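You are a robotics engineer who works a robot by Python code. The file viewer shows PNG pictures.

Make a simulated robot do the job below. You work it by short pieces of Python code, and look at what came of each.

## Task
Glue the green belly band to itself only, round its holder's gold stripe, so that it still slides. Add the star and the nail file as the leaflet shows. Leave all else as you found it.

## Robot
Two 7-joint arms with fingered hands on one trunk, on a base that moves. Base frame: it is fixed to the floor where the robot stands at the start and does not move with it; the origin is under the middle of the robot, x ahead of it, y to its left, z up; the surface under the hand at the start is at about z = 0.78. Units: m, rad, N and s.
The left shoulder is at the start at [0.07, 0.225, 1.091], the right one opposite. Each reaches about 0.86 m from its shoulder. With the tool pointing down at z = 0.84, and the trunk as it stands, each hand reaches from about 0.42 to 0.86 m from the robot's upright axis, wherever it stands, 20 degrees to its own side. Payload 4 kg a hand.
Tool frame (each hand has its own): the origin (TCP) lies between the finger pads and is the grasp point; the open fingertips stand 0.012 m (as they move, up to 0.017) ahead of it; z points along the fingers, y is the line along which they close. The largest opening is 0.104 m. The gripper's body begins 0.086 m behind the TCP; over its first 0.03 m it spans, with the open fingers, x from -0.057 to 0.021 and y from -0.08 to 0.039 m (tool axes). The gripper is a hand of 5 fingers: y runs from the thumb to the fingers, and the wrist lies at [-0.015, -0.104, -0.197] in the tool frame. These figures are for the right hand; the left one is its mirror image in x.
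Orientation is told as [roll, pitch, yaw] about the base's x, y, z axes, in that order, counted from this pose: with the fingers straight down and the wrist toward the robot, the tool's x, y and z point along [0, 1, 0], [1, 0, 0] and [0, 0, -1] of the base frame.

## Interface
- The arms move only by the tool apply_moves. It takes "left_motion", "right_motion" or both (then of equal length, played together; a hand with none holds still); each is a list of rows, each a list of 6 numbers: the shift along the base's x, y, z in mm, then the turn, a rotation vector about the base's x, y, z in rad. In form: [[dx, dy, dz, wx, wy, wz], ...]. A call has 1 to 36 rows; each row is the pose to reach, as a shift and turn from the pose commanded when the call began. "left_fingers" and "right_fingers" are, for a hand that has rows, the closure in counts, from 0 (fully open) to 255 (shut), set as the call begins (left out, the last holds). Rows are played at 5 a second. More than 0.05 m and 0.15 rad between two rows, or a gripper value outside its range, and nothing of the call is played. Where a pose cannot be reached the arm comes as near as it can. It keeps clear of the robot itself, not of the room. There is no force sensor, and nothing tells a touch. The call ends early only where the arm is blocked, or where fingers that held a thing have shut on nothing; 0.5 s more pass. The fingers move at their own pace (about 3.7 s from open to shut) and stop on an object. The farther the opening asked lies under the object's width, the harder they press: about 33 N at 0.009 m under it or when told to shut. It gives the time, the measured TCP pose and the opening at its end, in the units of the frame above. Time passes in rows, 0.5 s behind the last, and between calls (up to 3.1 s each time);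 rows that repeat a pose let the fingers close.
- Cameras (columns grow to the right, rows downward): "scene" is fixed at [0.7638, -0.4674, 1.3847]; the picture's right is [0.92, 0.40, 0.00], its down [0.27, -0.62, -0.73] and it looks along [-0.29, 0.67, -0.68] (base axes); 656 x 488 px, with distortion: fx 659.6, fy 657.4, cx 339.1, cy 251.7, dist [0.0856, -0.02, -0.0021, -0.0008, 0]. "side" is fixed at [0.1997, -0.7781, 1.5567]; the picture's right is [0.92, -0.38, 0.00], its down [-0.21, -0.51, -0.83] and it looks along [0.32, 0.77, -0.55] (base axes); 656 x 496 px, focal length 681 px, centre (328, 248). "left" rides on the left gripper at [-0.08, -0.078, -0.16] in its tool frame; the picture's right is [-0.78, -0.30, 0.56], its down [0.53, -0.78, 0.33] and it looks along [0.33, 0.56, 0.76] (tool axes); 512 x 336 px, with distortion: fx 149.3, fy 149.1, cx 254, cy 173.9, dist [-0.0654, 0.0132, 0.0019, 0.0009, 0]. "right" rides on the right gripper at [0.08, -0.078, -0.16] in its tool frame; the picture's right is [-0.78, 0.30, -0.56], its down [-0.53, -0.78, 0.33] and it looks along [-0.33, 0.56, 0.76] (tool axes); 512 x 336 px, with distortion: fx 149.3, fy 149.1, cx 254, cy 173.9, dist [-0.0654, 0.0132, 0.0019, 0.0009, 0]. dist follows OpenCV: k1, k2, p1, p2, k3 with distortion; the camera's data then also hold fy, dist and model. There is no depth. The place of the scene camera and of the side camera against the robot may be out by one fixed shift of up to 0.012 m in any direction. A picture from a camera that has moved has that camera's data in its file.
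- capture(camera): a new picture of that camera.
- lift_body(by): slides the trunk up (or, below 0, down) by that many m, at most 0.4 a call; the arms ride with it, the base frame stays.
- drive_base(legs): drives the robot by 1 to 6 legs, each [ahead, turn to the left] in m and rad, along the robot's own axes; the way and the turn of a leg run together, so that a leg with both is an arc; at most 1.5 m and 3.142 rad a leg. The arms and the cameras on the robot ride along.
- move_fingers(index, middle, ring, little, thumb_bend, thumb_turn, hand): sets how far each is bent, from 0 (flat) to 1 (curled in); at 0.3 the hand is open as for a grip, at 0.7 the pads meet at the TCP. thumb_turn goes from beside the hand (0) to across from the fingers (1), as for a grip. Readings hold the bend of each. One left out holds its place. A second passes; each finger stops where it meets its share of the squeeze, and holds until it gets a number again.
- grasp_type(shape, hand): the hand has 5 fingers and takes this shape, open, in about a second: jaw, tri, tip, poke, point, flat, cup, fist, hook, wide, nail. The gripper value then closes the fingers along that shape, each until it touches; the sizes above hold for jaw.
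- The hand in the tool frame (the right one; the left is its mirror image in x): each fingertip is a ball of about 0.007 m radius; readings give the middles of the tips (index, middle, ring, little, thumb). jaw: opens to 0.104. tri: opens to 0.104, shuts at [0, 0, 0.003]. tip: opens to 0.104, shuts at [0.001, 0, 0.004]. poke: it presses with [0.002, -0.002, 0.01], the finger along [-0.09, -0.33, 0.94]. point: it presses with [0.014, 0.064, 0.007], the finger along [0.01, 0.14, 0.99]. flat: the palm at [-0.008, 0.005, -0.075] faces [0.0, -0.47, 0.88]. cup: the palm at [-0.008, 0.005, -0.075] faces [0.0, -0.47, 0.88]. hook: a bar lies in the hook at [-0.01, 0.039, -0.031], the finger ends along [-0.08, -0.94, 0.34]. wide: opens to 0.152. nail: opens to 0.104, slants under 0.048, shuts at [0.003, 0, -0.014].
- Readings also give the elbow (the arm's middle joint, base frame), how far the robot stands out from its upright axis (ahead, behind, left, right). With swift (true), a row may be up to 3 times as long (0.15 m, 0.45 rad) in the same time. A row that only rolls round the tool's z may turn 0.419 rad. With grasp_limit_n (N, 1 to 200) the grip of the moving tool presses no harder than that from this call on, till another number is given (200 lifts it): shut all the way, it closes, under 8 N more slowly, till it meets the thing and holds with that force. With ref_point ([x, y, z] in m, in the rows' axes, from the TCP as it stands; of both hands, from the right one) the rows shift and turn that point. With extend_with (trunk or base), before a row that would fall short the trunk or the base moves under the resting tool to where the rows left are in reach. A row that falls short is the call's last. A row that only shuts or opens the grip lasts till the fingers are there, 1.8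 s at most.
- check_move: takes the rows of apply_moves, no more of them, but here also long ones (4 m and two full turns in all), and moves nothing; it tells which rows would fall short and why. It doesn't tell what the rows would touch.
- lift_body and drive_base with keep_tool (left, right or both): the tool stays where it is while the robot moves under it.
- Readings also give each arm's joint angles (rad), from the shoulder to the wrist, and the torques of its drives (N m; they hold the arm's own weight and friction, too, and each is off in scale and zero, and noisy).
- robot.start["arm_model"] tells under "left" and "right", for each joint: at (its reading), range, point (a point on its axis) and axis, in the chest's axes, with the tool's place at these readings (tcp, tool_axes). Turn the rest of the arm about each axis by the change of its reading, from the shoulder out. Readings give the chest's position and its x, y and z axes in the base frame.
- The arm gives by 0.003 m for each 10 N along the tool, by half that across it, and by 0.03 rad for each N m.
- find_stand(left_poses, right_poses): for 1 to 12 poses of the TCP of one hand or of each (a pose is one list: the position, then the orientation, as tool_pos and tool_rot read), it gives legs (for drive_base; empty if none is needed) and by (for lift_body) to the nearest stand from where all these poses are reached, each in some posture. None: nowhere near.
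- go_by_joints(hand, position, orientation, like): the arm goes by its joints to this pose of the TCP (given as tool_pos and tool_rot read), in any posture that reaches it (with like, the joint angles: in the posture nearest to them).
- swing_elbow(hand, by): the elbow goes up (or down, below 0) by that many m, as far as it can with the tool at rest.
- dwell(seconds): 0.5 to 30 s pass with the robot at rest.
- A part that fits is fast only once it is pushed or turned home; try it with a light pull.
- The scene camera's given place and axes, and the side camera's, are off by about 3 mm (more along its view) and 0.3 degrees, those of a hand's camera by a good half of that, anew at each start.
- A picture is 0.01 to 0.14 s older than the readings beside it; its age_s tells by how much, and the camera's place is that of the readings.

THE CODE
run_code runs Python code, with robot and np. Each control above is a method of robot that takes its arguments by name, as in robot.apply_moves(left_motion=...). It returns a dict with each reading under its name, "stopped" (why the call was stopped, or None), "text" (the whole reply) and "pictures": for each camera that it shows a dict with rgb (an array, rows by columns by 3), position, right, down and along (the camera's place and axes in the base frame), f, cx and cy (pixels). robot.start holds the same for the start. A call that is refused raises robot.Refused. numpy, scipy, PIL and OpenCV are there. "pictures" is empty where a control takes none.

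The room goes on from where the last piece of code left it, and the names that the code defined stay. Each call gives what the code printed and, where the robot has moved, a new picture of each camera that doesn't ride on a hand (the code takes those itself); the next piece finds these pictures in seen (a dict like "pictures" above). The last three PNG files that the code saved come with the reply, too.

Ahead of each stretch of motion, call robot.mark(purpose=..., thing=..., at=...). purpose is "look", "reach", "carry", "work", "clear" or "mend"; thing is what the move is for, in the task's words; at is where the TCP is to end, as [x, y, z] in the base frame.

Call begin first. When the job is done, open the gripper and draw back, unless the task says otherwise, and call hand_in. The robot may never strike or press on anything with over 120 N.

Request:
begin()

```text
The code runs in /workdir/runs/start0.
clock: 0.0
left_tool_pos: [0.4124, 0.256, 0.9455]
left_tool_rot: [0.0, 0.001, 0.0]
left_width: 0.1039
left_shape: jaw
left_bend: [0.3, 0.3, 0.3, 0.3, 0.3, 0.97]
left_fingertips: [[-0.0054, 0.0578, 0.0023], [0.0113, 0.0601, 0.004], [0.0281, 0.0607, -0.0001], [0.043, 0.0575, -0.0195], [0.0001, -0.0584, 0.0022]]
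left_joint angles: [0.621, 0.848, -0.185, 2.478, 0.941, -2.005, 0.826]
left_joint torques: [10.37, 6.11, 2.91, 0.87, -0.49, 0.49, -0.12]
left_elbow: [0.2164, 0.4667, 0.922]
right_tool_pos: [0.4278, -0.1091, 0.9431]
right_tool_rot: [-0.002, 0.0, 0.0]
right_width: 0.1037
right_shape: jaw
right_bend: [0.3, 0.3, 0.3, 0.3, 0.3, 0.97]
right_fingertips: [[0.0057, 0.0587, 0.0035], [-0.0119, 0.0591, 0.0045], [-0.0281, 0.0588, -0.0001], [-0.0437, 0.0572, -0.0188], [0.0005, -0.0585, 0.0016]]
right_joint angles: [1.194, 0.609, -0.979, 2.377, 0.892, -2.011, 1.356]
right_joint torques: [11.63, 0.95, 5.59, 0.13, -0.77, 0.2, 0.02]
right_elbow: [0.3344, -0.3966, 1.0]
trunk travel left (down, up): [-0.586, 0.354]
robot x, y, heading: [-0.0029, -0.0016, -0.003]
stands out: [0.503, 0.27, 0.549, 0.476]
chest position: [0.0, 0.0011, 1.0904]
chest axes: [[1.0, 0.0, -0.0002], [0.0, 1.0, -0.0001], [0.0002, 0.0001, 1.0]]
at 0 s; pictures: scene, side
```

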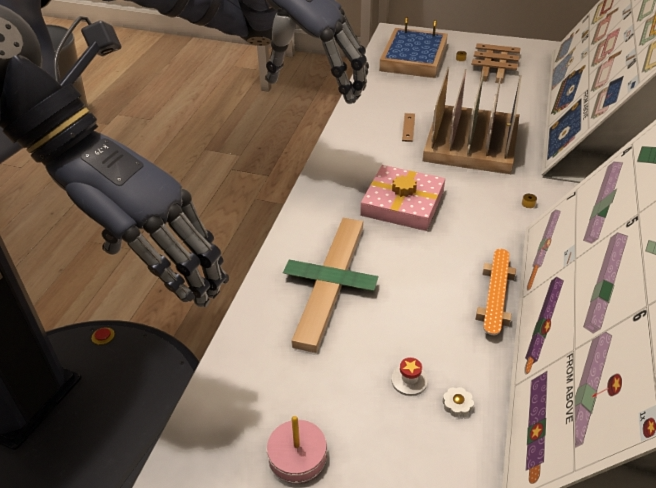

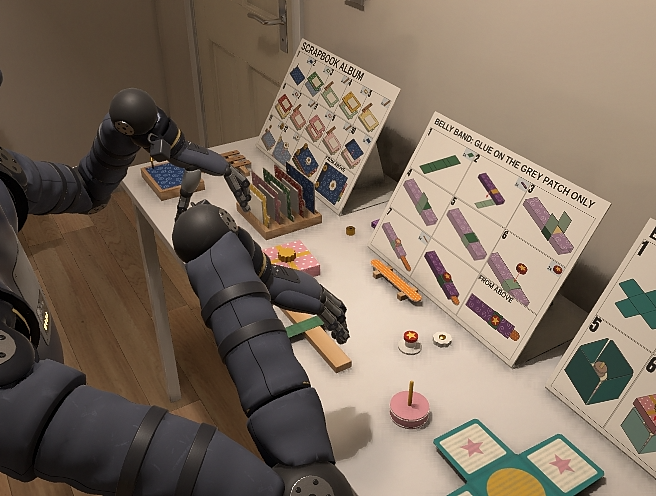

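```python
from PIL import Image
import cv2, os
print(robot.start.keys())
print(os.getcwd())
def save(rgb,name,box=None,s=1):
    im=Image.fromarray(rgb)
    if box: im=im.crop(box)
    if s!=1: im=im.resize((int(im.width*s),int(im.height*s)),Image.LANCZOS)
    im.save(name)
P={}
for c in ['scene','side','left','right']:
    r=robot.capture(camera=c)
    P[c]=r['pictures'][c]
    print(c,{k:v for k,v in P[c].items() if k!='rgb'})
save(P['side']['rgb'],'a.png',(360,100,620,380),4)
save(P['left']['rgb'],'b.png',None,2)
save(P['right']['rgb'],'c.png',None,2)
```

```text
dict_keys(['stopped', 'text', 'clock', 'left_tool_pos', 'left_tool_rot', 'left_width', 'left_shape', 'left_bend', 'left_fingertips', 'left_joint angles', 'left_joint torques', 'left_elbow', 'right_tool_pos', 'right_tool_rot', 'right_width', 'right_shape', 'right_bend', 'right_fingertips', 'right_joint angles', 'right_joint torques', 'right_elbow', 'trunk travel left (down, up)', 'robot x, y, heading', 'stands out', 'chest position', 'chest axes', 'pictures', 'arm_model'])
/workdir/runs/start0
scene {'position': array([ 0.7638, -0.4674,  1.3847]), 'right': array([0.9172, 0.3984, 0.    ]), 'down': array([ 0.2705, -0.6229, -0.7341]), 'along': array([-0.2924,  0.6733, -0.6791]), 'f': 659.6, 'cx': 339.1, 'cy': 251.7, 'fy': 657.4, 'dist': array([ 0.0856, -0.02  , -0.0021, -0.0008,  0.    ]), 'model': 'radial', 'age_s': 0.093}
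side {'position': array([ 0.1997, -0.7781,  1.5567]), 'right': array([ 0.9238, -0.3828,  0.    ]), 'down': array([-0.2111, -0.5095, -0.8342]), 'along': array([ 0.3193,  0.7706, -0.5515]), 'f': 681.4, 'cx': 328.0, 'cy': 248.0, 'age_s': 0.085}
left {'position': array([0.3351, 0.1762, 1.1056]), 'right': array([-0.2946, -0.777 , -0.5563]), 'down': array([-0.7778,  0.5331, -0.3327]), 'along': array([ 0.5551,  0.3348, -0.7614]), 'f': 149.3, 'cx': 254.0, 'cy': 173.9, 'fy': 149.1, 'dist': array([-0.0654,  0.0132,  0.0019,  0.0009,  0.    ]), 'model': 'radial', 'age_s': 0.028}
right {'position': array([ 0.3512, -0.0277,  1.1037]), 'right': array([ 0.2954, -0.7767,  0.5564]), 'down': array([-0.7766, -0.5344, -0.3338]), 'along': array([ 0.5566, -0.3335, -0.7609]), 'f': 149.3, 'cx': 254.0, 'cy': 173.9, 'fy': 149.1, 'dist': array([-0.0654,  0.0132,  0.0019,  0.0009,  0.    ]), 'model': 'radial', 'age_s': 0.047}
at 0 s; pictures: a.png, b.png, c.png
```

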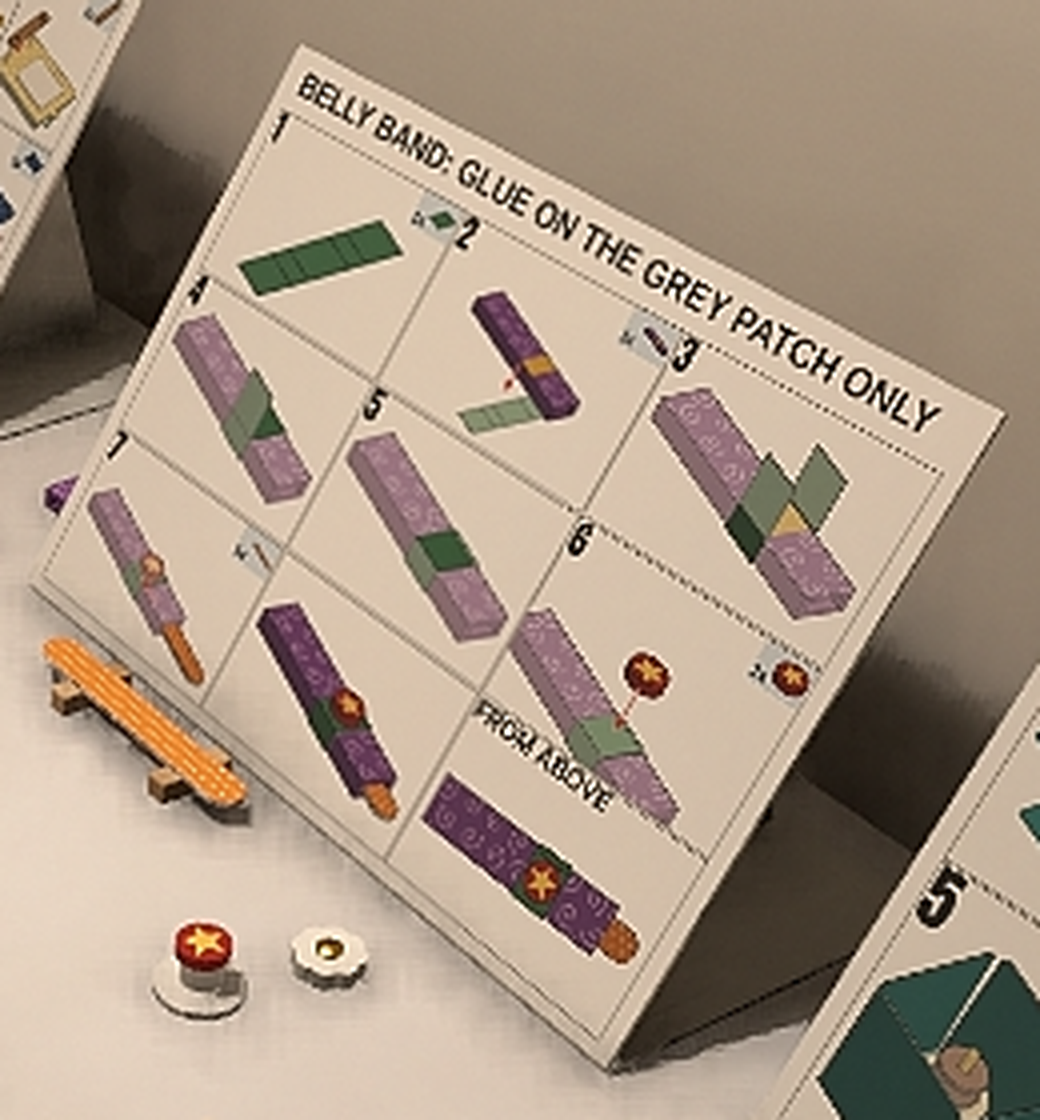

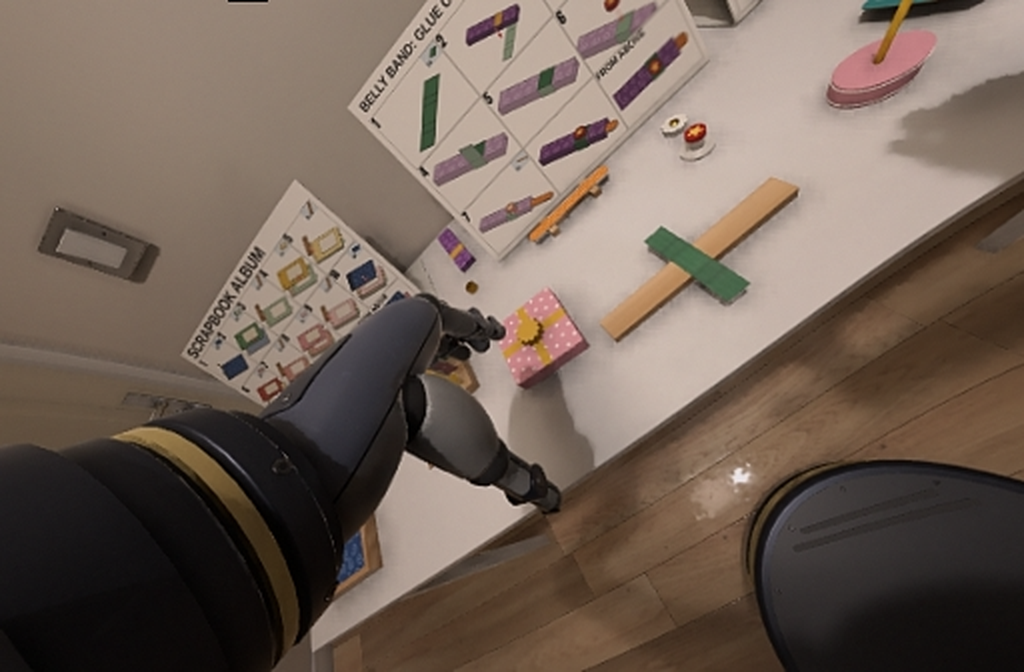

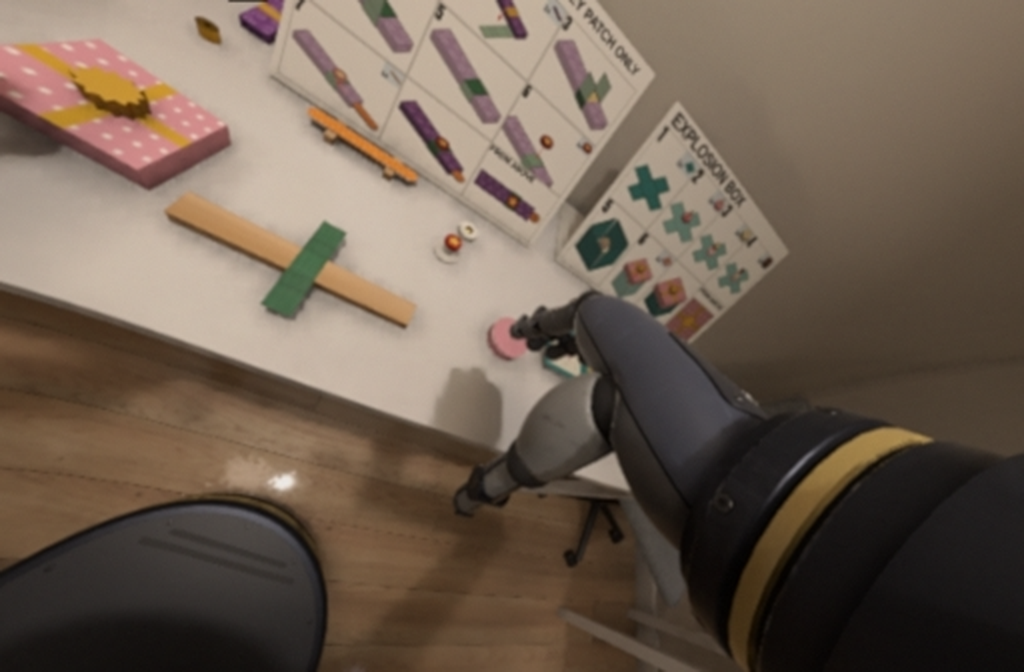

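```python
def K(p): return np.array([[p['f'],0,p['cx']],[0,p.get('fy',p['f']),p['cy']],[0,0,1.]])
def D(p): return np.array(p.get('dist',np.zeros(5)),float)
def Rm(p): return np.array([p['right'],p['down'],p['along']],float)
def ray(p,u,v):
    n=cv2.undistortPointsIter(np.array([[[u,v]]],float),K(p),D(p),None,None,(3,100,1e-9))[0,0]
    d=Rm(p).T@np.array([n[0],n[1],1.]); return np.array(p['position'],float),d/np.linalg.norm(d)
def onz(p,u,v,z):
    o,d=ray(p,u,v); return o+d*(z-o[2])/d[2]
def proj(p,X):
    X=np.atleast_2d(np.array(X,float)); Y=(X-p['position'])@Rm(p).T
    return cv2.projectPoints(Y,np.zeros(3),np.zeros(3),K(p),D(p))[0][:,0]
def tri(*obs):
    A=np.zeros((3,3));b=np.zeros(3);rs=[]
    for p,u,v in obs:
        o,d=ray(p,u,v);M=np.eye(3)-np.outer(d,d);A+=M;b+=M@o;rs.append((o,M))
    X=np.linalg.solve(A,b)
    return X,[float(np.linalg.norm(M@(X-o))) for o,M in rs]
np.set_printoptions(precision=4,suppress=True)
save(P['scene']['rgb'],'a.png',(260,200,420,370),6)
save(P['scene']['rgb'],'b.png',(370,230,540,440),5)
save(P['scene']['rgb'],'c.png',(490,130,656,488),4)
```

```text
at 0 s; pictures: a.png, b.png, c.png
```

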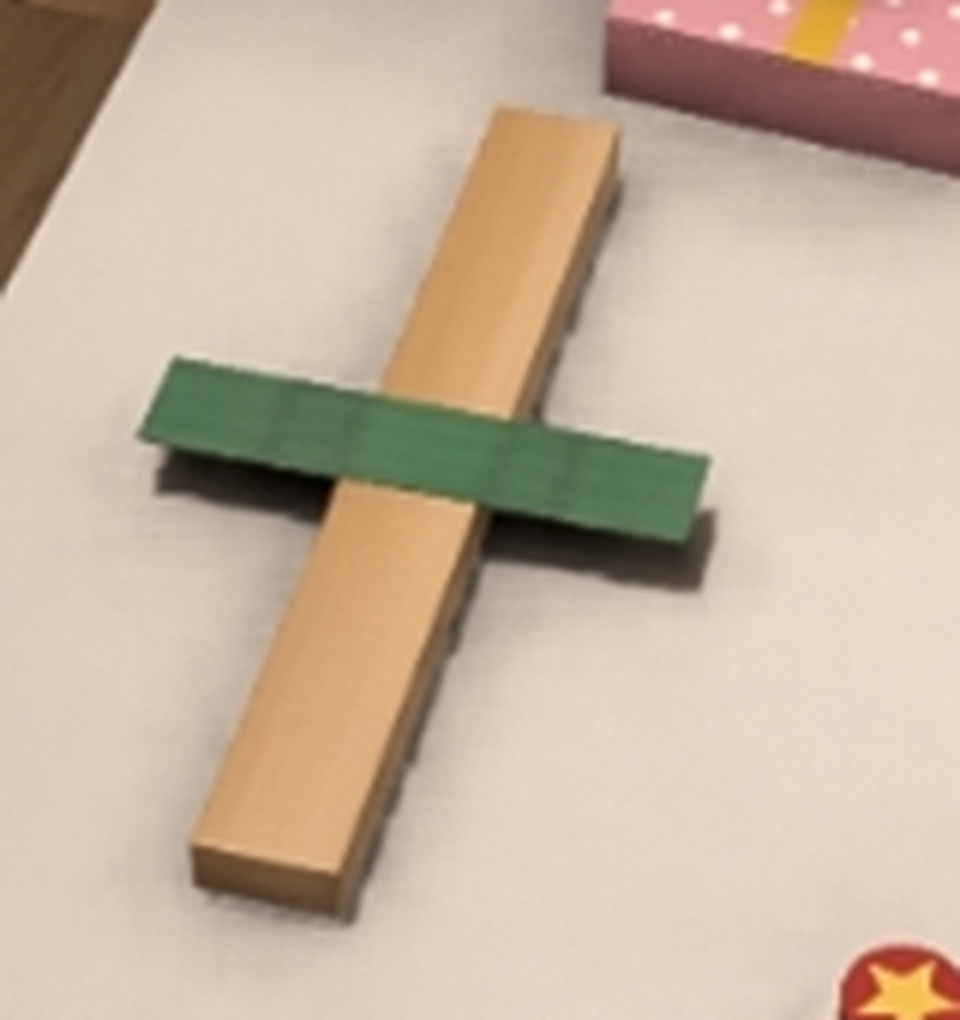

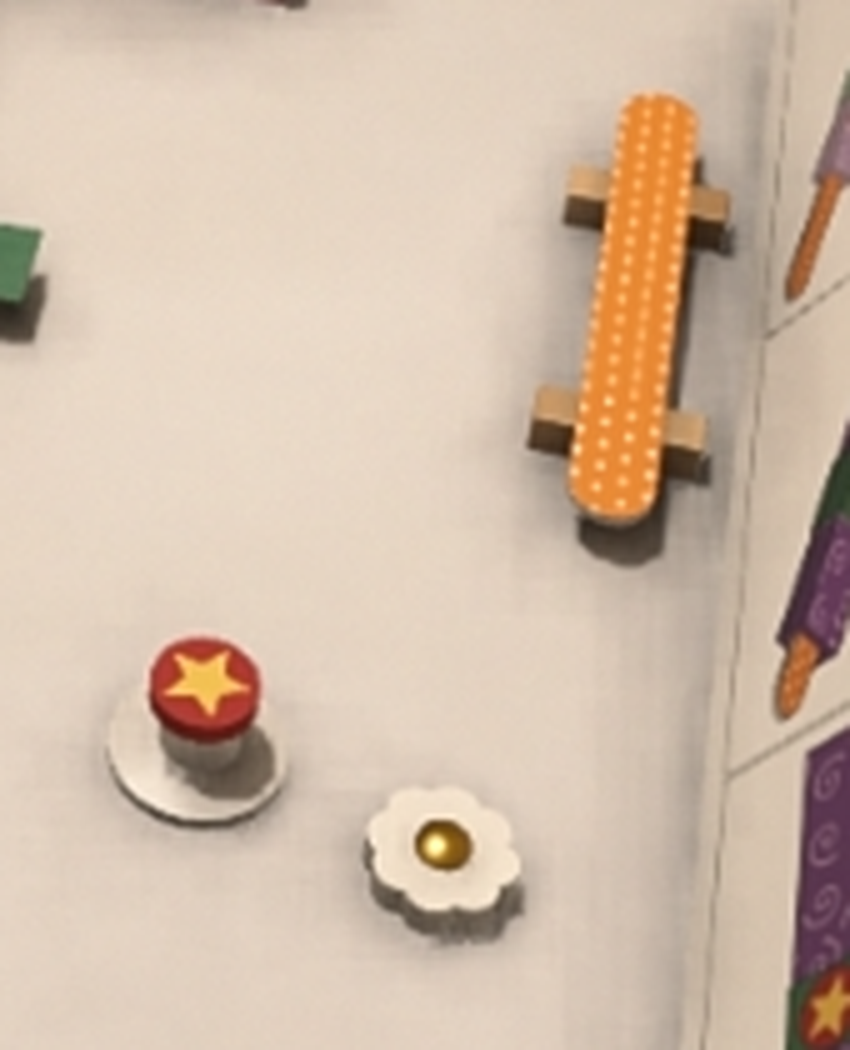

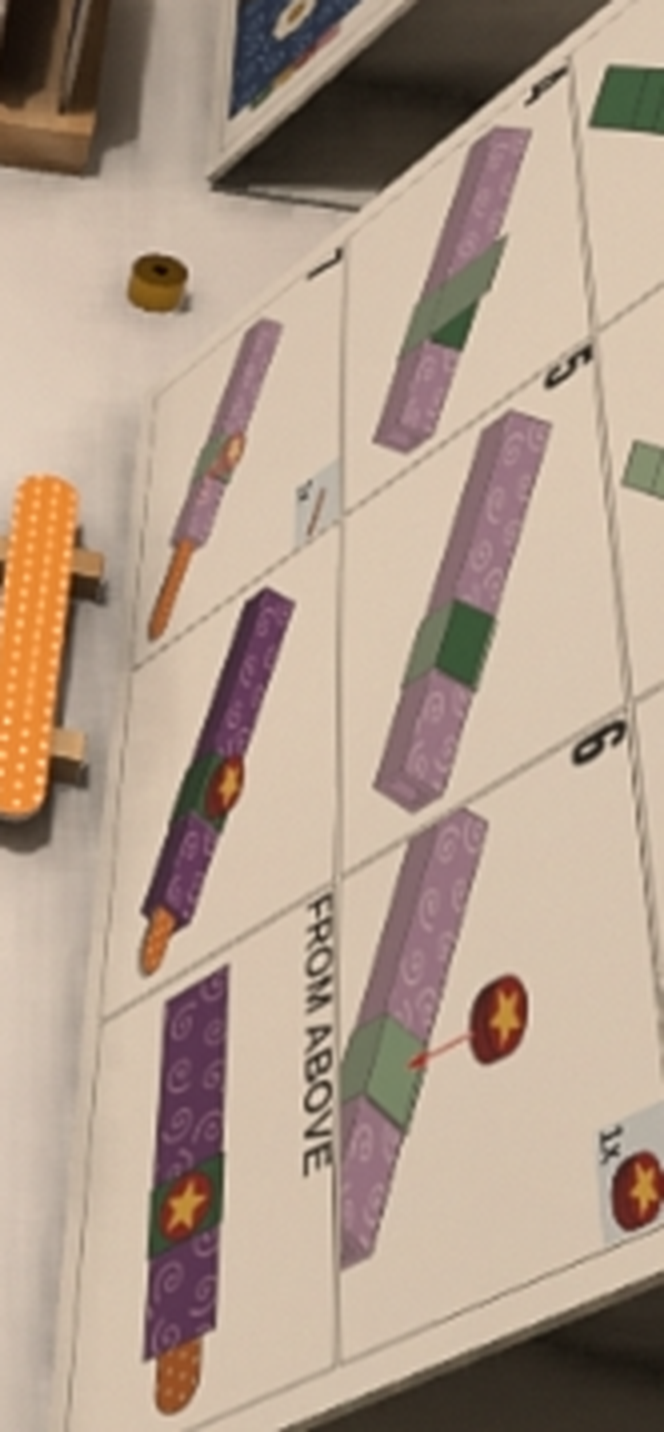

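```python
src=np.float32([[360+300/4,100+44/4],[360+1006/4,100+412/4],[360+610/4,100+1070/4],[360+30/4,100+585/4]])
H=cv2.getPerspectiveTransform(src,np.float32([[0,0],[1200,0],[1200,1100],[0,1100]]))
Image.fromarray(cv2.warpPerspective(P['side']['rgb'],H,(1200,1100),flags=cv2.INTER_LANCZOS4)).save('a.png')
save(P['left']['rgb'],'b.png',(190,70,330,180),8)
save(P['side']['rgb'],'c.png',(120,130,420,330),4)
```

```text
at 0 s; pictures: a.png, b.png, c.png
```

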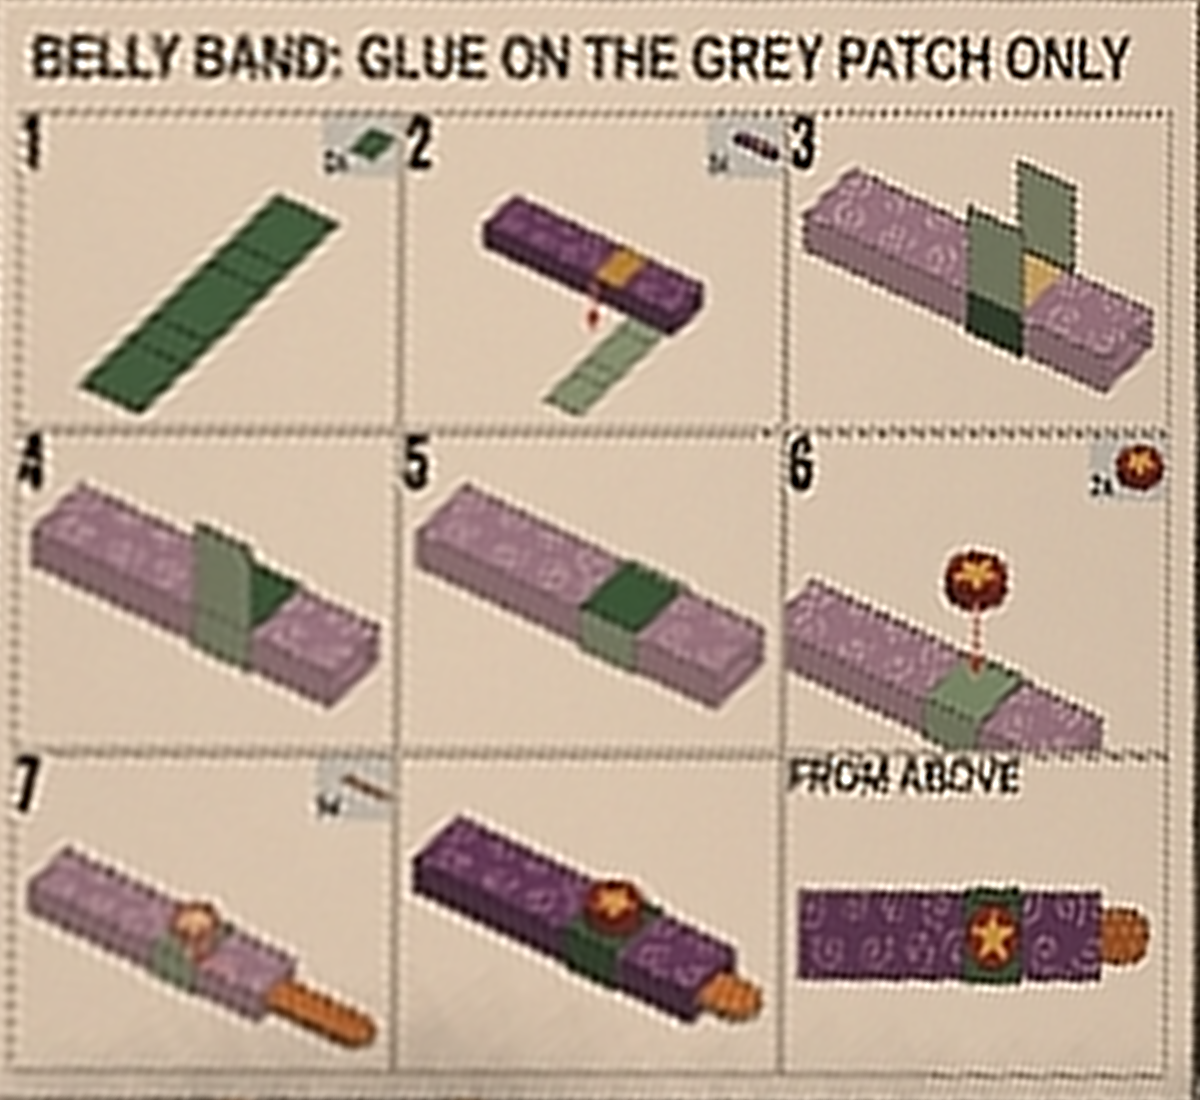

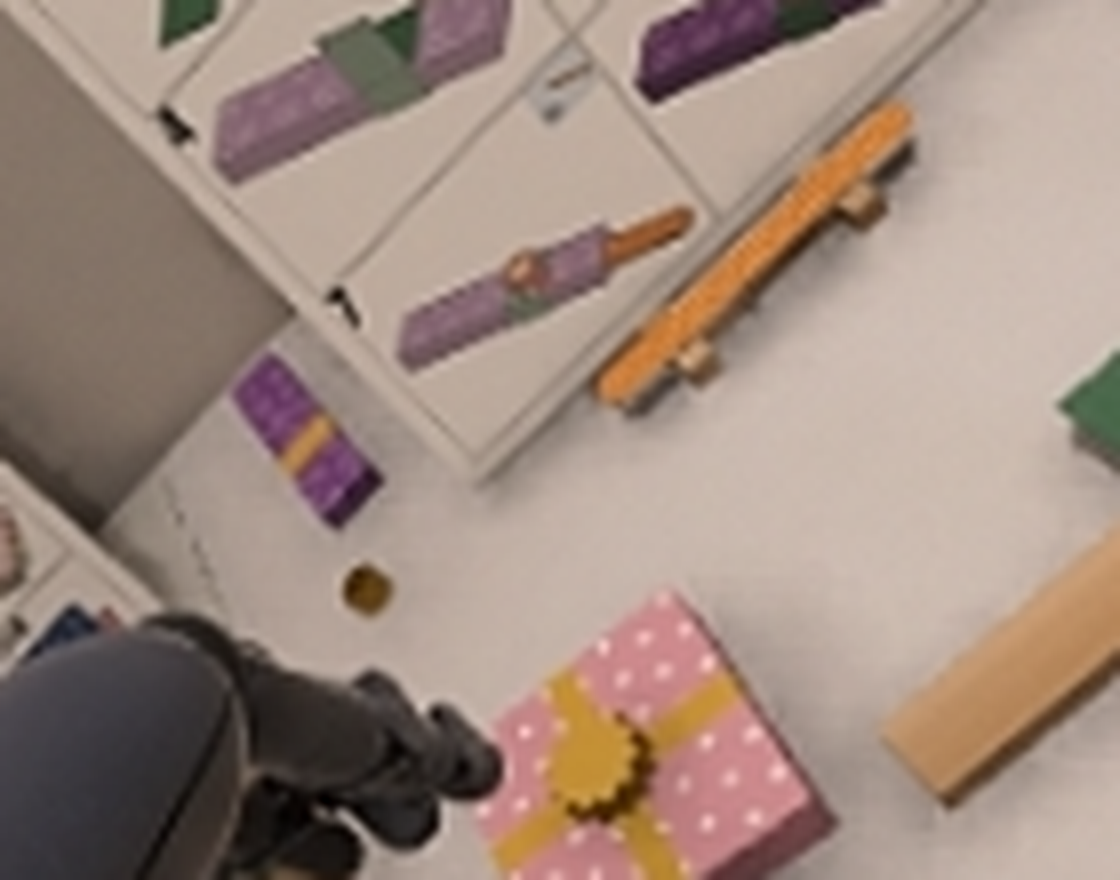

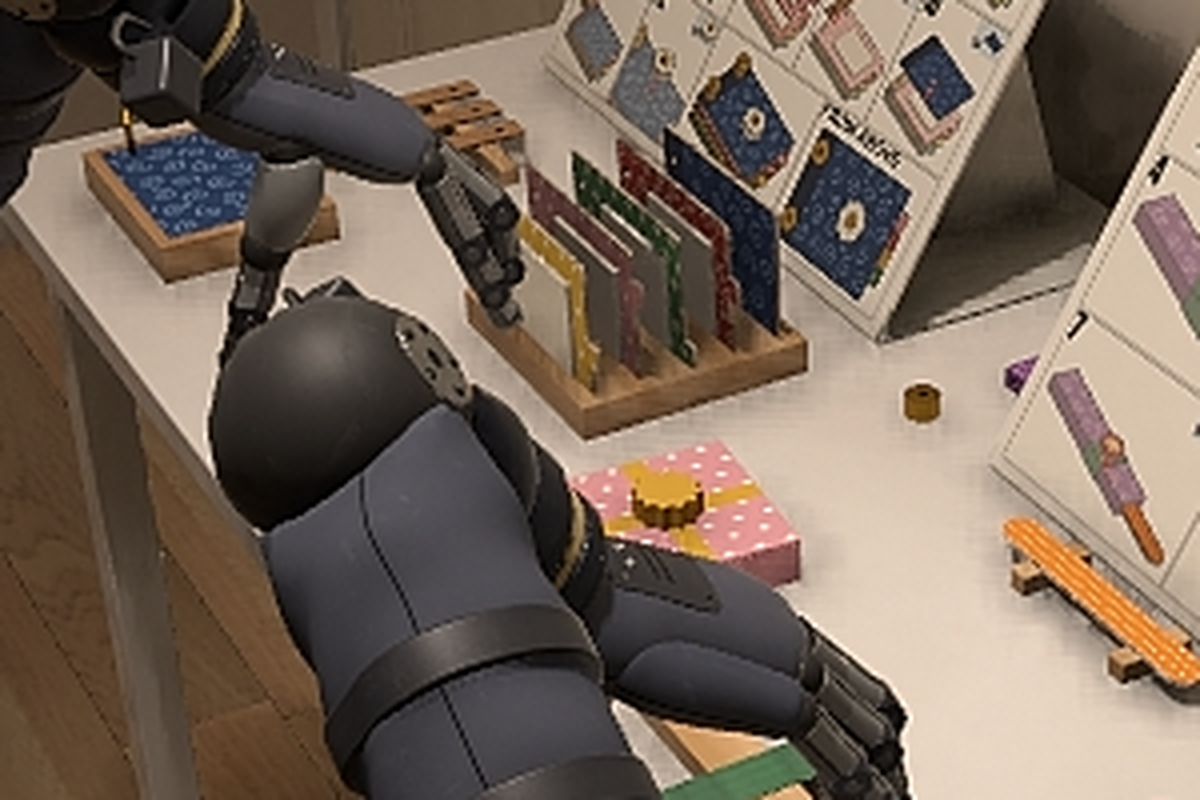

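```python
save(P['side']['rgb'],'a.png',(356,230,656,496),4)
save(P['right']['rgb'],'b.png',(200,30,420,200),6)
save(P['scene']['rgb'],'c.png',(340,0,656,240),4)
for n,(c,u,v) in dict(holder_near=('left',190+360/8,70+505/8),holder_far=('left',190+250/8,70+375/8),nut=('left',190+367/8,70+590/8),nut2=('scene',529,202),nut3=('side',350,231),lf=('left',190+482/8,70+485/8),lf2=('side',367.5,246.5),lf3=('side',512.5,367.5),sb=('side',340,215.5),sb2=('scene',543,177)).items():
    print(n,onz(P[c],u,v,0.785))
```

```text
holder_near [0.7677 0.3303 0.785 ]
holder_far [0.9173 0.3659 0.785 ]
nut [0.7188 0.3408 0.785 ]
nut2 [0.7154 0.3338 0.785 ]
nut3 [0.715 0.343 0.785]
lf [0.7247 0.2742 0.785 ]
lf2 [0.7238 0.2742 0.785 ]
lf3 [ 0.7885 -0.1393  0.785 ]
sb [0.7209 0.4105 0.785 ]
sb2 [0.7219 0.4025 0.785 ]
at 0 s; pictures: a.png, b.png, c.png
```

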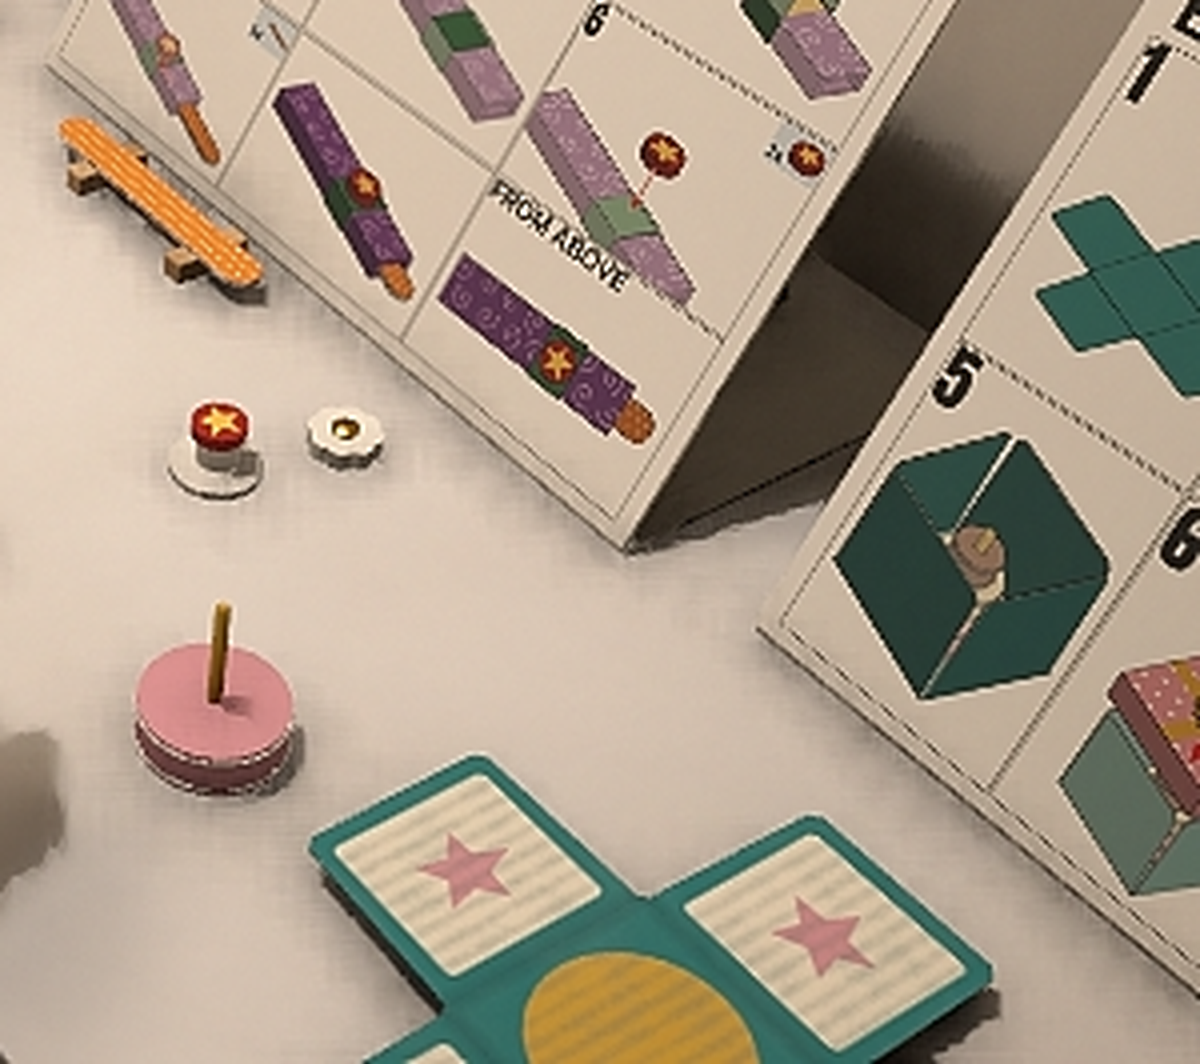

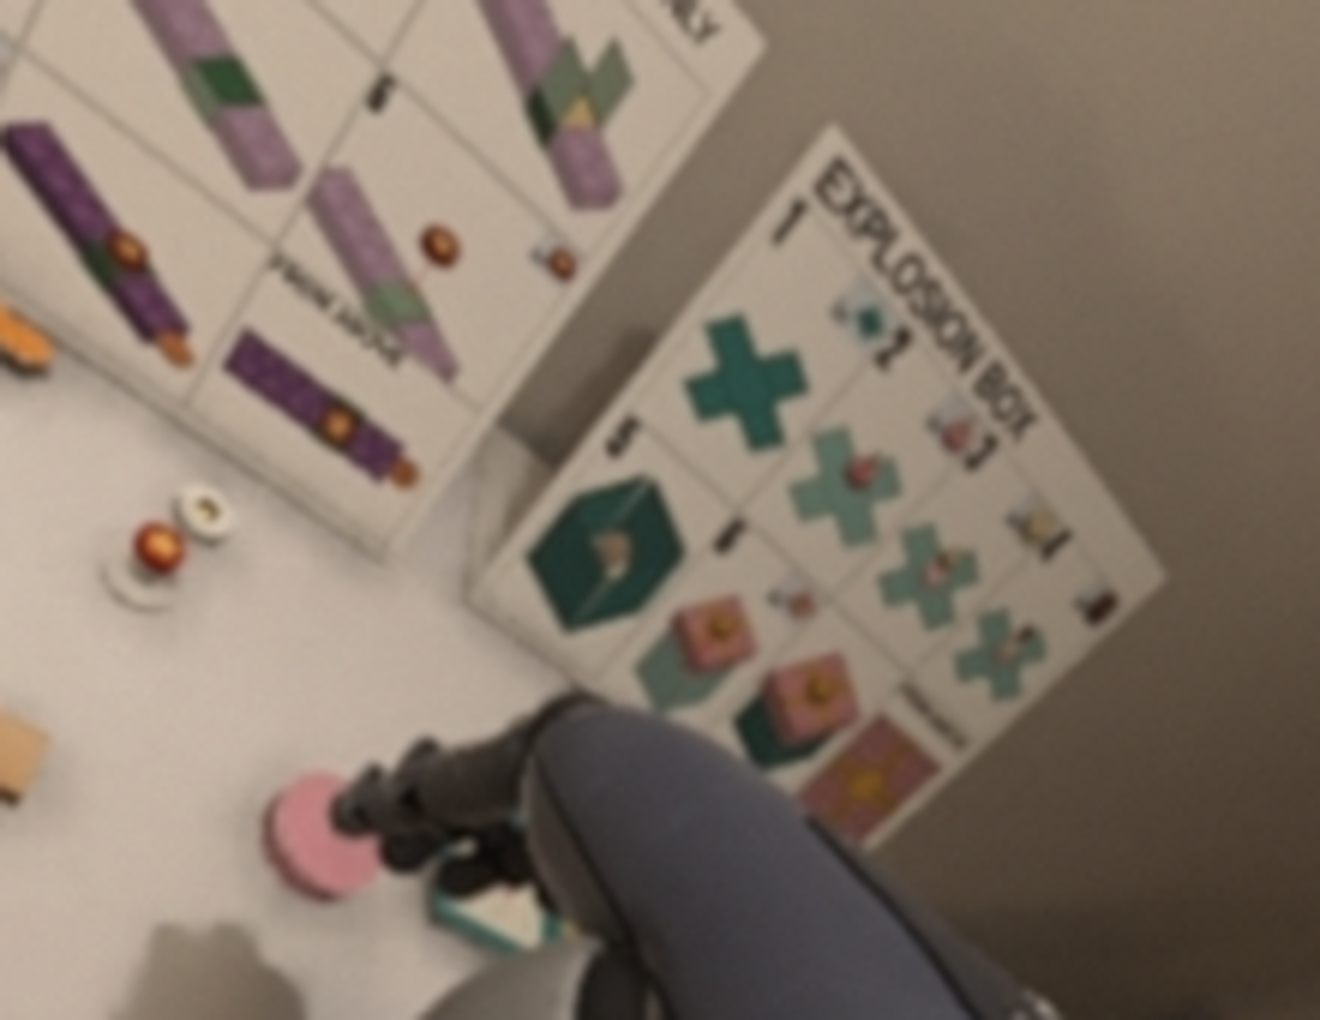

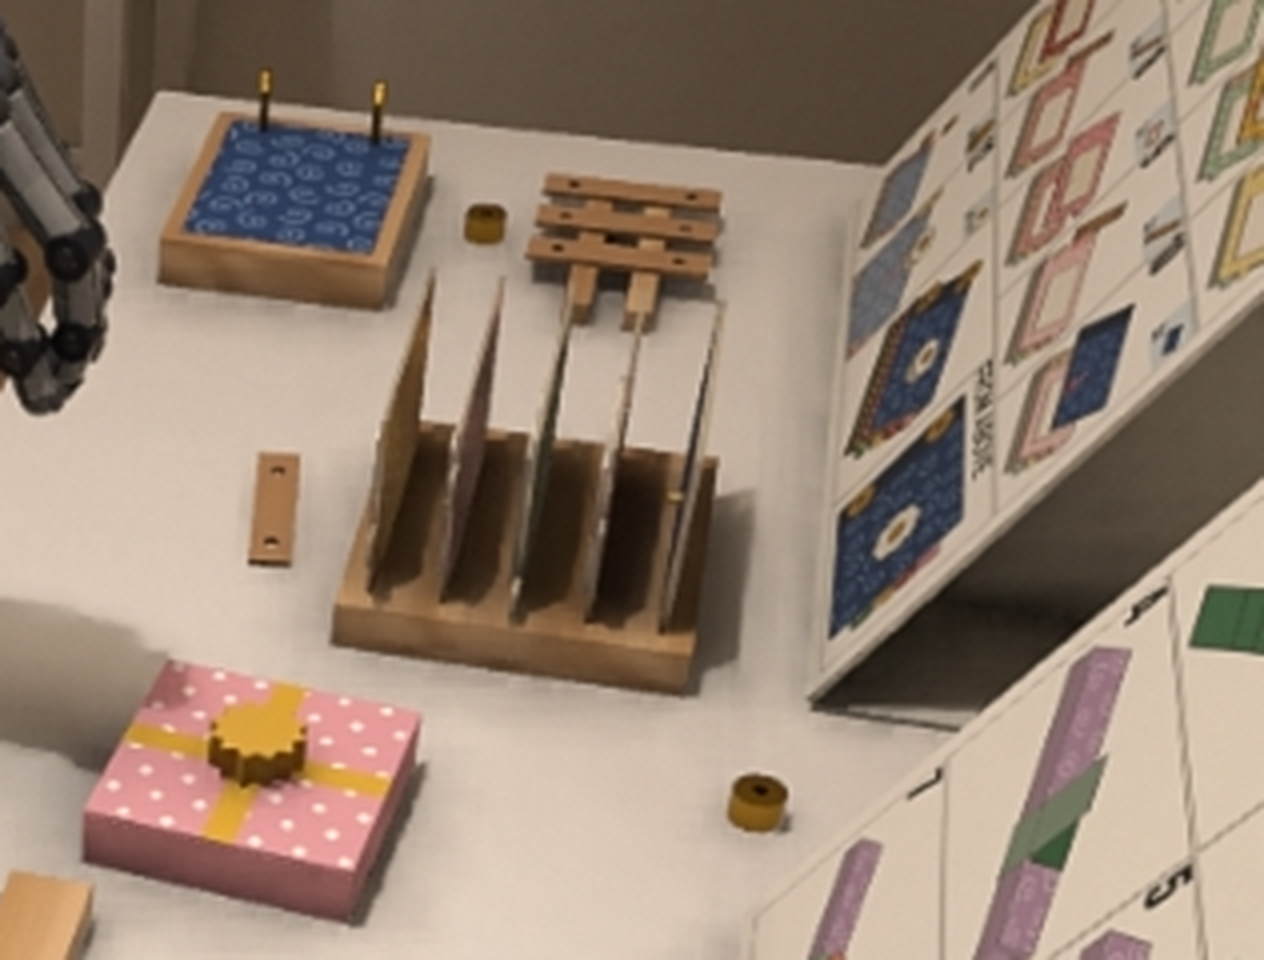

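```python
S=P['scene'];Sd=P['side'];L=P['left'];R=P['right']
print('strip near right bottom',tri((S,260+342/6,200+915/6),(Sd,351.5,367)))
print('star top',tri((S,370+205/5,230+683/5),(Sd,356+221/4,230+423/4),(L,347.5,65.5),(R,200+160/6,30+545/6)))
print('flower top',tri((S,370+443/5,230+845/5),(Sd,356+344/4,230+429/4),(L,337,62),(R,200+205/6,30+510/6)))
print('sb corner',tri((S,340+810/4,706/4),(Sd,120+880/4,130+342/4)))
print('lf corner',tri((L,190+482/8,70+485/8),(Sd,367.5,246.5),(R,135,39.5)))
print('lf top left',tri((L,174,53.5),(Sd,435,111)))
print('lf top right',tri((R,200+767/6,30+45/6),(Sd,611.5,203)))
print('lf bot right',tri((R,200+387/6,30+562/6),(Sd,512.5,367.5)))
print('sb top right',tri((L,147.5,90),(Sd,400,87)))
def topdown(p,x0,x1,y0,y1,z,res=0.001):
    xs=np.arange(x1,x0,-res); ys=np.arange(y1,y0,-res)
    Y,X=np.meshgrid(ys,xs)
    W=np.stack([X.ravel(),Y.ravel(),np.full(X.size,z)],1)
    C=(W-p['position'])@Rm(p).T
    x=C[:,0]/C[:,2];y=C[:,1]/C[:,2];k1,k2,p1,p2,k3=D(p);r2=x*x+y*y
    f=1+k1*r2+k2*r2*r2
    u=(x*f+2*p1*x*y+p2*(r2+2*x*x))*p['f']+p['cx']; v=(y*f+p1*(r2+2*y*y)+2*p2*x*y)*p.get('fy',p['f'])+p['cy']
    bad=(C[:,2]<0.01)|(r2>(8 if p['f']<300 else 0.6))
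    u[bad]=-10
    return cv2.remap(p['rgb'],u.reshape(X.shape).astype('f4'),v.reshape(X.shape).astype('f4'),cv2.INTER_CUBIC)
def grid(im,x0,x1,y0,y1,res,step):
    im=im.copy();ov=im.copy()
    for x in np.arange(np.ceil(x0/step)*step,x1,step):
        r=int(round((x1-x)/res)); cv2.line(ov,(0,r),(im.shape[1],r),(0,200,255),1)
    for y in np.arange(np.ceil(y0/step)*step,y1,step):
        c=int(round((y1-y)/res)); cv2.line(ov,(c,0),(c,im.shape[0]),(0,200,255),1)
    im=cv2.addWeighted(im,0.65,ov,0.35,0)
    for x in np.arange(np.ceil(x0/step)*step,x1,step):
        r=int(round((x1-x)/res)); cv2.putText(im,'%.3g'%round(x,4),(2,r-2),0,0.42,(0,0,255),1)
    for y in np.arange(np.ceil(y0/step)*step,y1,step):
        c=int(round((y1-y)/res)); cv2.putText(im,'%.3g'%round(y,4),(c+2,12),0,0.42,(0,0,255),1)
    return im
def td(p,name,x0,x1,y0,y1,z,res=0.001,step=0.1):
    im=grid(topdown(p,x0,x1,y0,y1,z,res),x0,x1,y0,y1,res,step)
    if name: Image.fromarray(im).save(name)
    return im
td(Sd,'a.png',0.3,1.1,-0.7,1.1,0.782,0.0014);td(L,'b.png',0.3,1.1,-0.7,1.1,0.782,0.0014);td(R,'c.png',0.3,1.1,-1.1,0.7,0.782,0.0014);
```

```text
strip near right bottom (array([ 0.5489, -0.0364,  0.7819]), [0.0008530947433203086, 0.000853094743320376])
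star top (array([ 0.6618, -0.0276,  0.8061]), [0.004040163672079228, 0.0006659247632032743, 0.0026753919923251366, 0.002011151593663865])
flower top (array([ 0.7186, -0.0349,  0.789 ]), [0.003920750843312411, 0.0005209947854151026, 0.0021683216791912353, 0.002415436164083101])
sb corner (array([0.7206, 0.4084, 0.784 ]), [0.0019643513044543784, 0.001964351304454583])
lf corner (array([0.7235, 0.2742, 0.7848]), [0.0009407373860580579, 0.0003613704571326756, 0.0012911454355811305])
lf top left (array([0.8723, 0.3001, 1.0461]), [0.001491887456623154, 0.00149188745662334])
lf top right (array([ 0.937 , -0.1152,  1.0472]), [0.0005465960172645565, 0.0005465960172645171])
lf bot right (array([ 0.7915, -0.1367,  0.7837]), [0.001715752409836973, 0.0017157524098367959])
sb top right (array([0.8675, 0.4366, 1.0469]), [0.003396136876017919, 0.003396136876017886])
at 0 s; pictures: a.png, b.png, c.png
```

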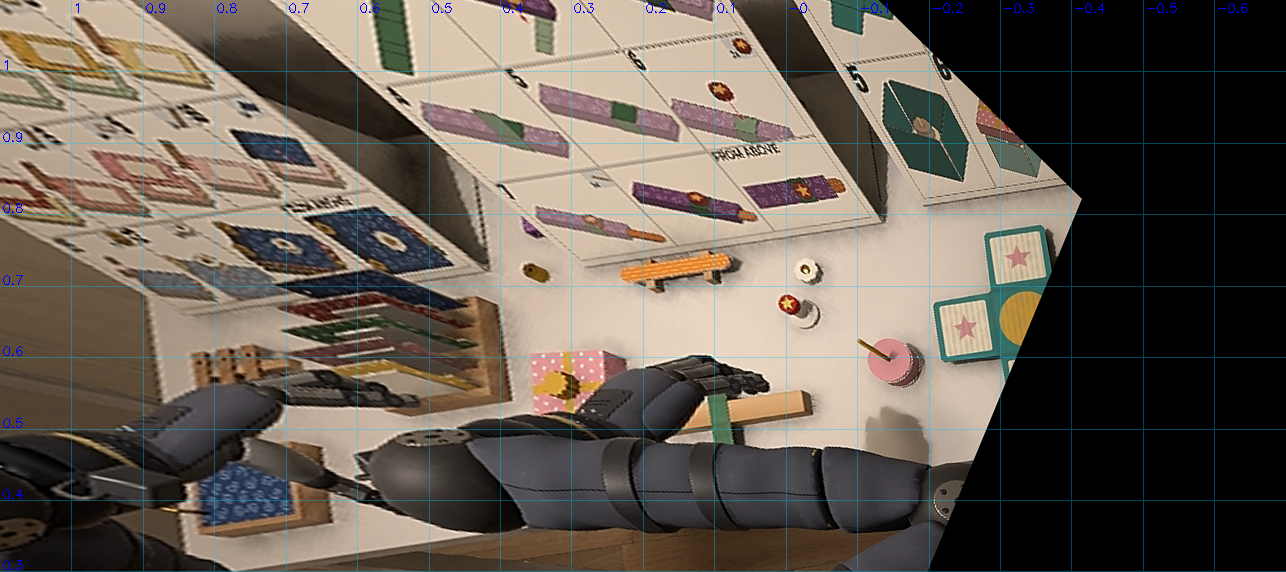

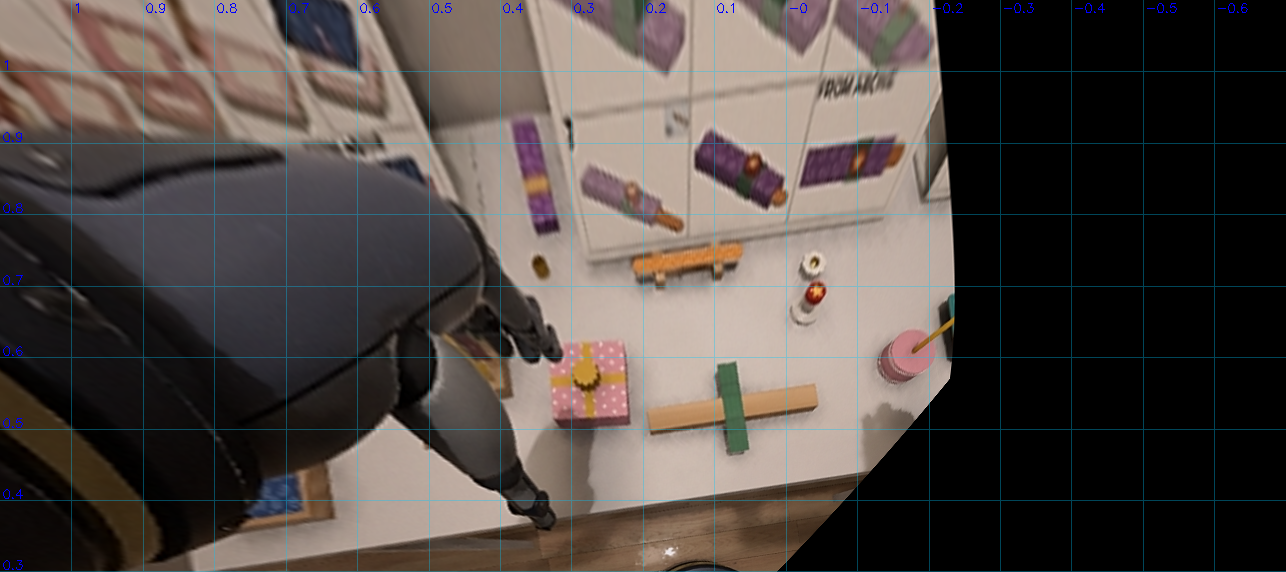

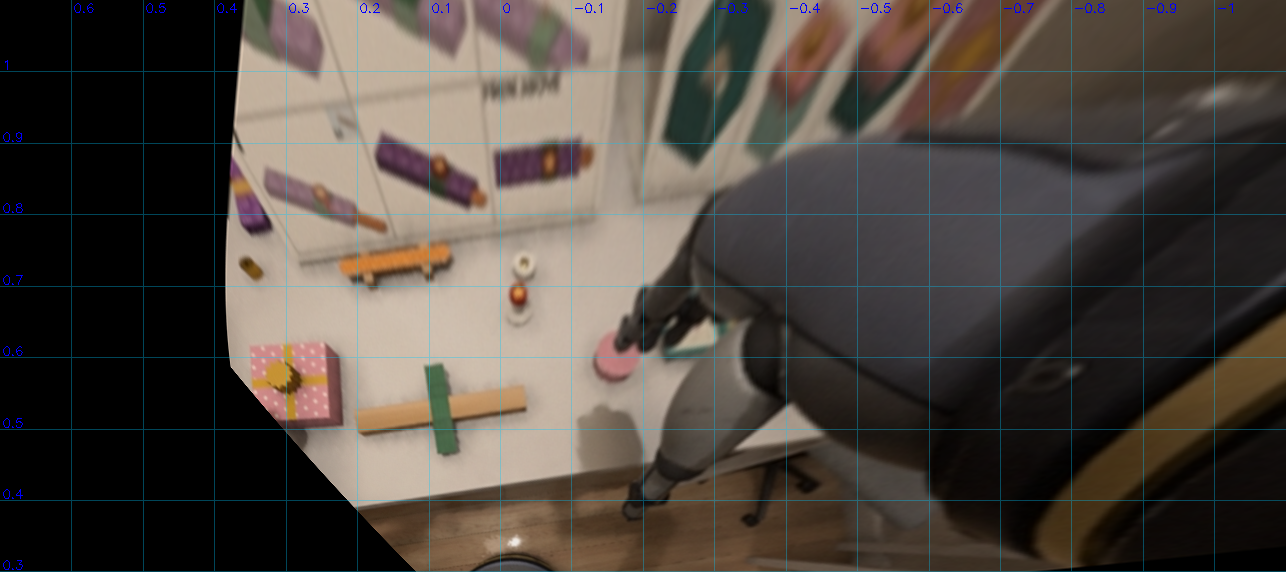

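```python
def gam(rgb,g=0.5): return (255*(rgb/255.)**g).astype('u1')
save(gam(Sd['rgb']),'a.png',(500,250,620,390),7)
save(gam(L['rgb'],0.8),'b.png',(320,0,512,120),6)
save(gam(R['rgb'],0.6),'c.png',(200,130,420,336),5)
print(onz(Sd,552,303.7,0.782))
print(robot.start['arm_model'])
```

```text
[ 0.9569 -0.0241  0.782 ]
{'left': {'at': [0.62116, 0.84875, -0.18553, 2.47889, 0.94038, -2.00521, 0.82554], 'range': [[-1.15192, 2.96706], [-0.40143, 2.56563], [-2.56563, 2.56563], [0.03491, 2.51327], [-2.86234, 2.86234], [-2.00713, 2.00713], [-3.00197, 3.00197]], 'point': [[0.0698, 0.1549, 0.0001], [0.0698, 0.2249, 0.0001], [0.1079, 0.2992, -0.0531], [0.2144, 0.4702, -0.168], [0.2566, 0.4113, -0.0973], [0.3068, 0.2708, 0.0516], [0.3399, 0.2708, 0.0076]], 'axis': [[0.0, -1.0, -0.0001], [0.8131, 0.0, 0.5821], [-0.3847, -0.7505, 0.5373], [0.2794, -0.6495, -0.7072], [-0.238, 0.6667, -0.7063], [-0.5868, -0.6782, -0.4424], [-0.6019, -0.0002, 0.7985]], 'slides': [False, False, False, False, False, False, False], 'tcp': [0.4112, 0.2558, -0.1457], 'tool_axes': [[-0.0001, 1.0, 0.0001], [1.0, 0.0001, 0.0002], [0.0002, 0.0001, -1.0]]}, 'right': {'at': [1.19293, 0.60877, -0.97983, 2.37661, 0.89169, -2.0101, 1.3563], 'range': [[-1.15192, 2.96706], [-0.40143, 2.56563], [-2.56563, 2.56563], [0.03491, 2.51327], [-2.86234, 2.86234], [-2.00713, 2.00713], [-3.00197, 3.00197]], 'point': [[0.0698, -0.1551, 0.0001], [0.0698, -0.2251, 0.0001], [0.1453, -0.2817, -0.0299], [0.3344, -0.4002, -0.0929], [0.3442, -0.3105, -0.047], [0.3226, -0.1241, 0.0491], [0.3557, -0.1241, 0.0052]], 'axis': [[0.0, -1.0, -0.0001], [-0.3688, 0.0001, -0.9295], [0.7625, -0.5719, -0.3025], [0.01, -0.4572, 0.8893], [-0.1021, 0.8843, 0.4557], [0.7802, -0.2129, 0.5881], [0.6019, 0.0001, -0.7985]], 'slides': [False, False, False,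 False, False, False, False], 'tcp': [0.4271, -0.1091, -0.1481], 'tool_axes': [[0.0, 1.0, 0.0001], [1.0, 0.0, 0.0002], [0.0002, 0.0001, -1.0]]}}
at 0 s; pictures: a.png, b.png, c.png
```

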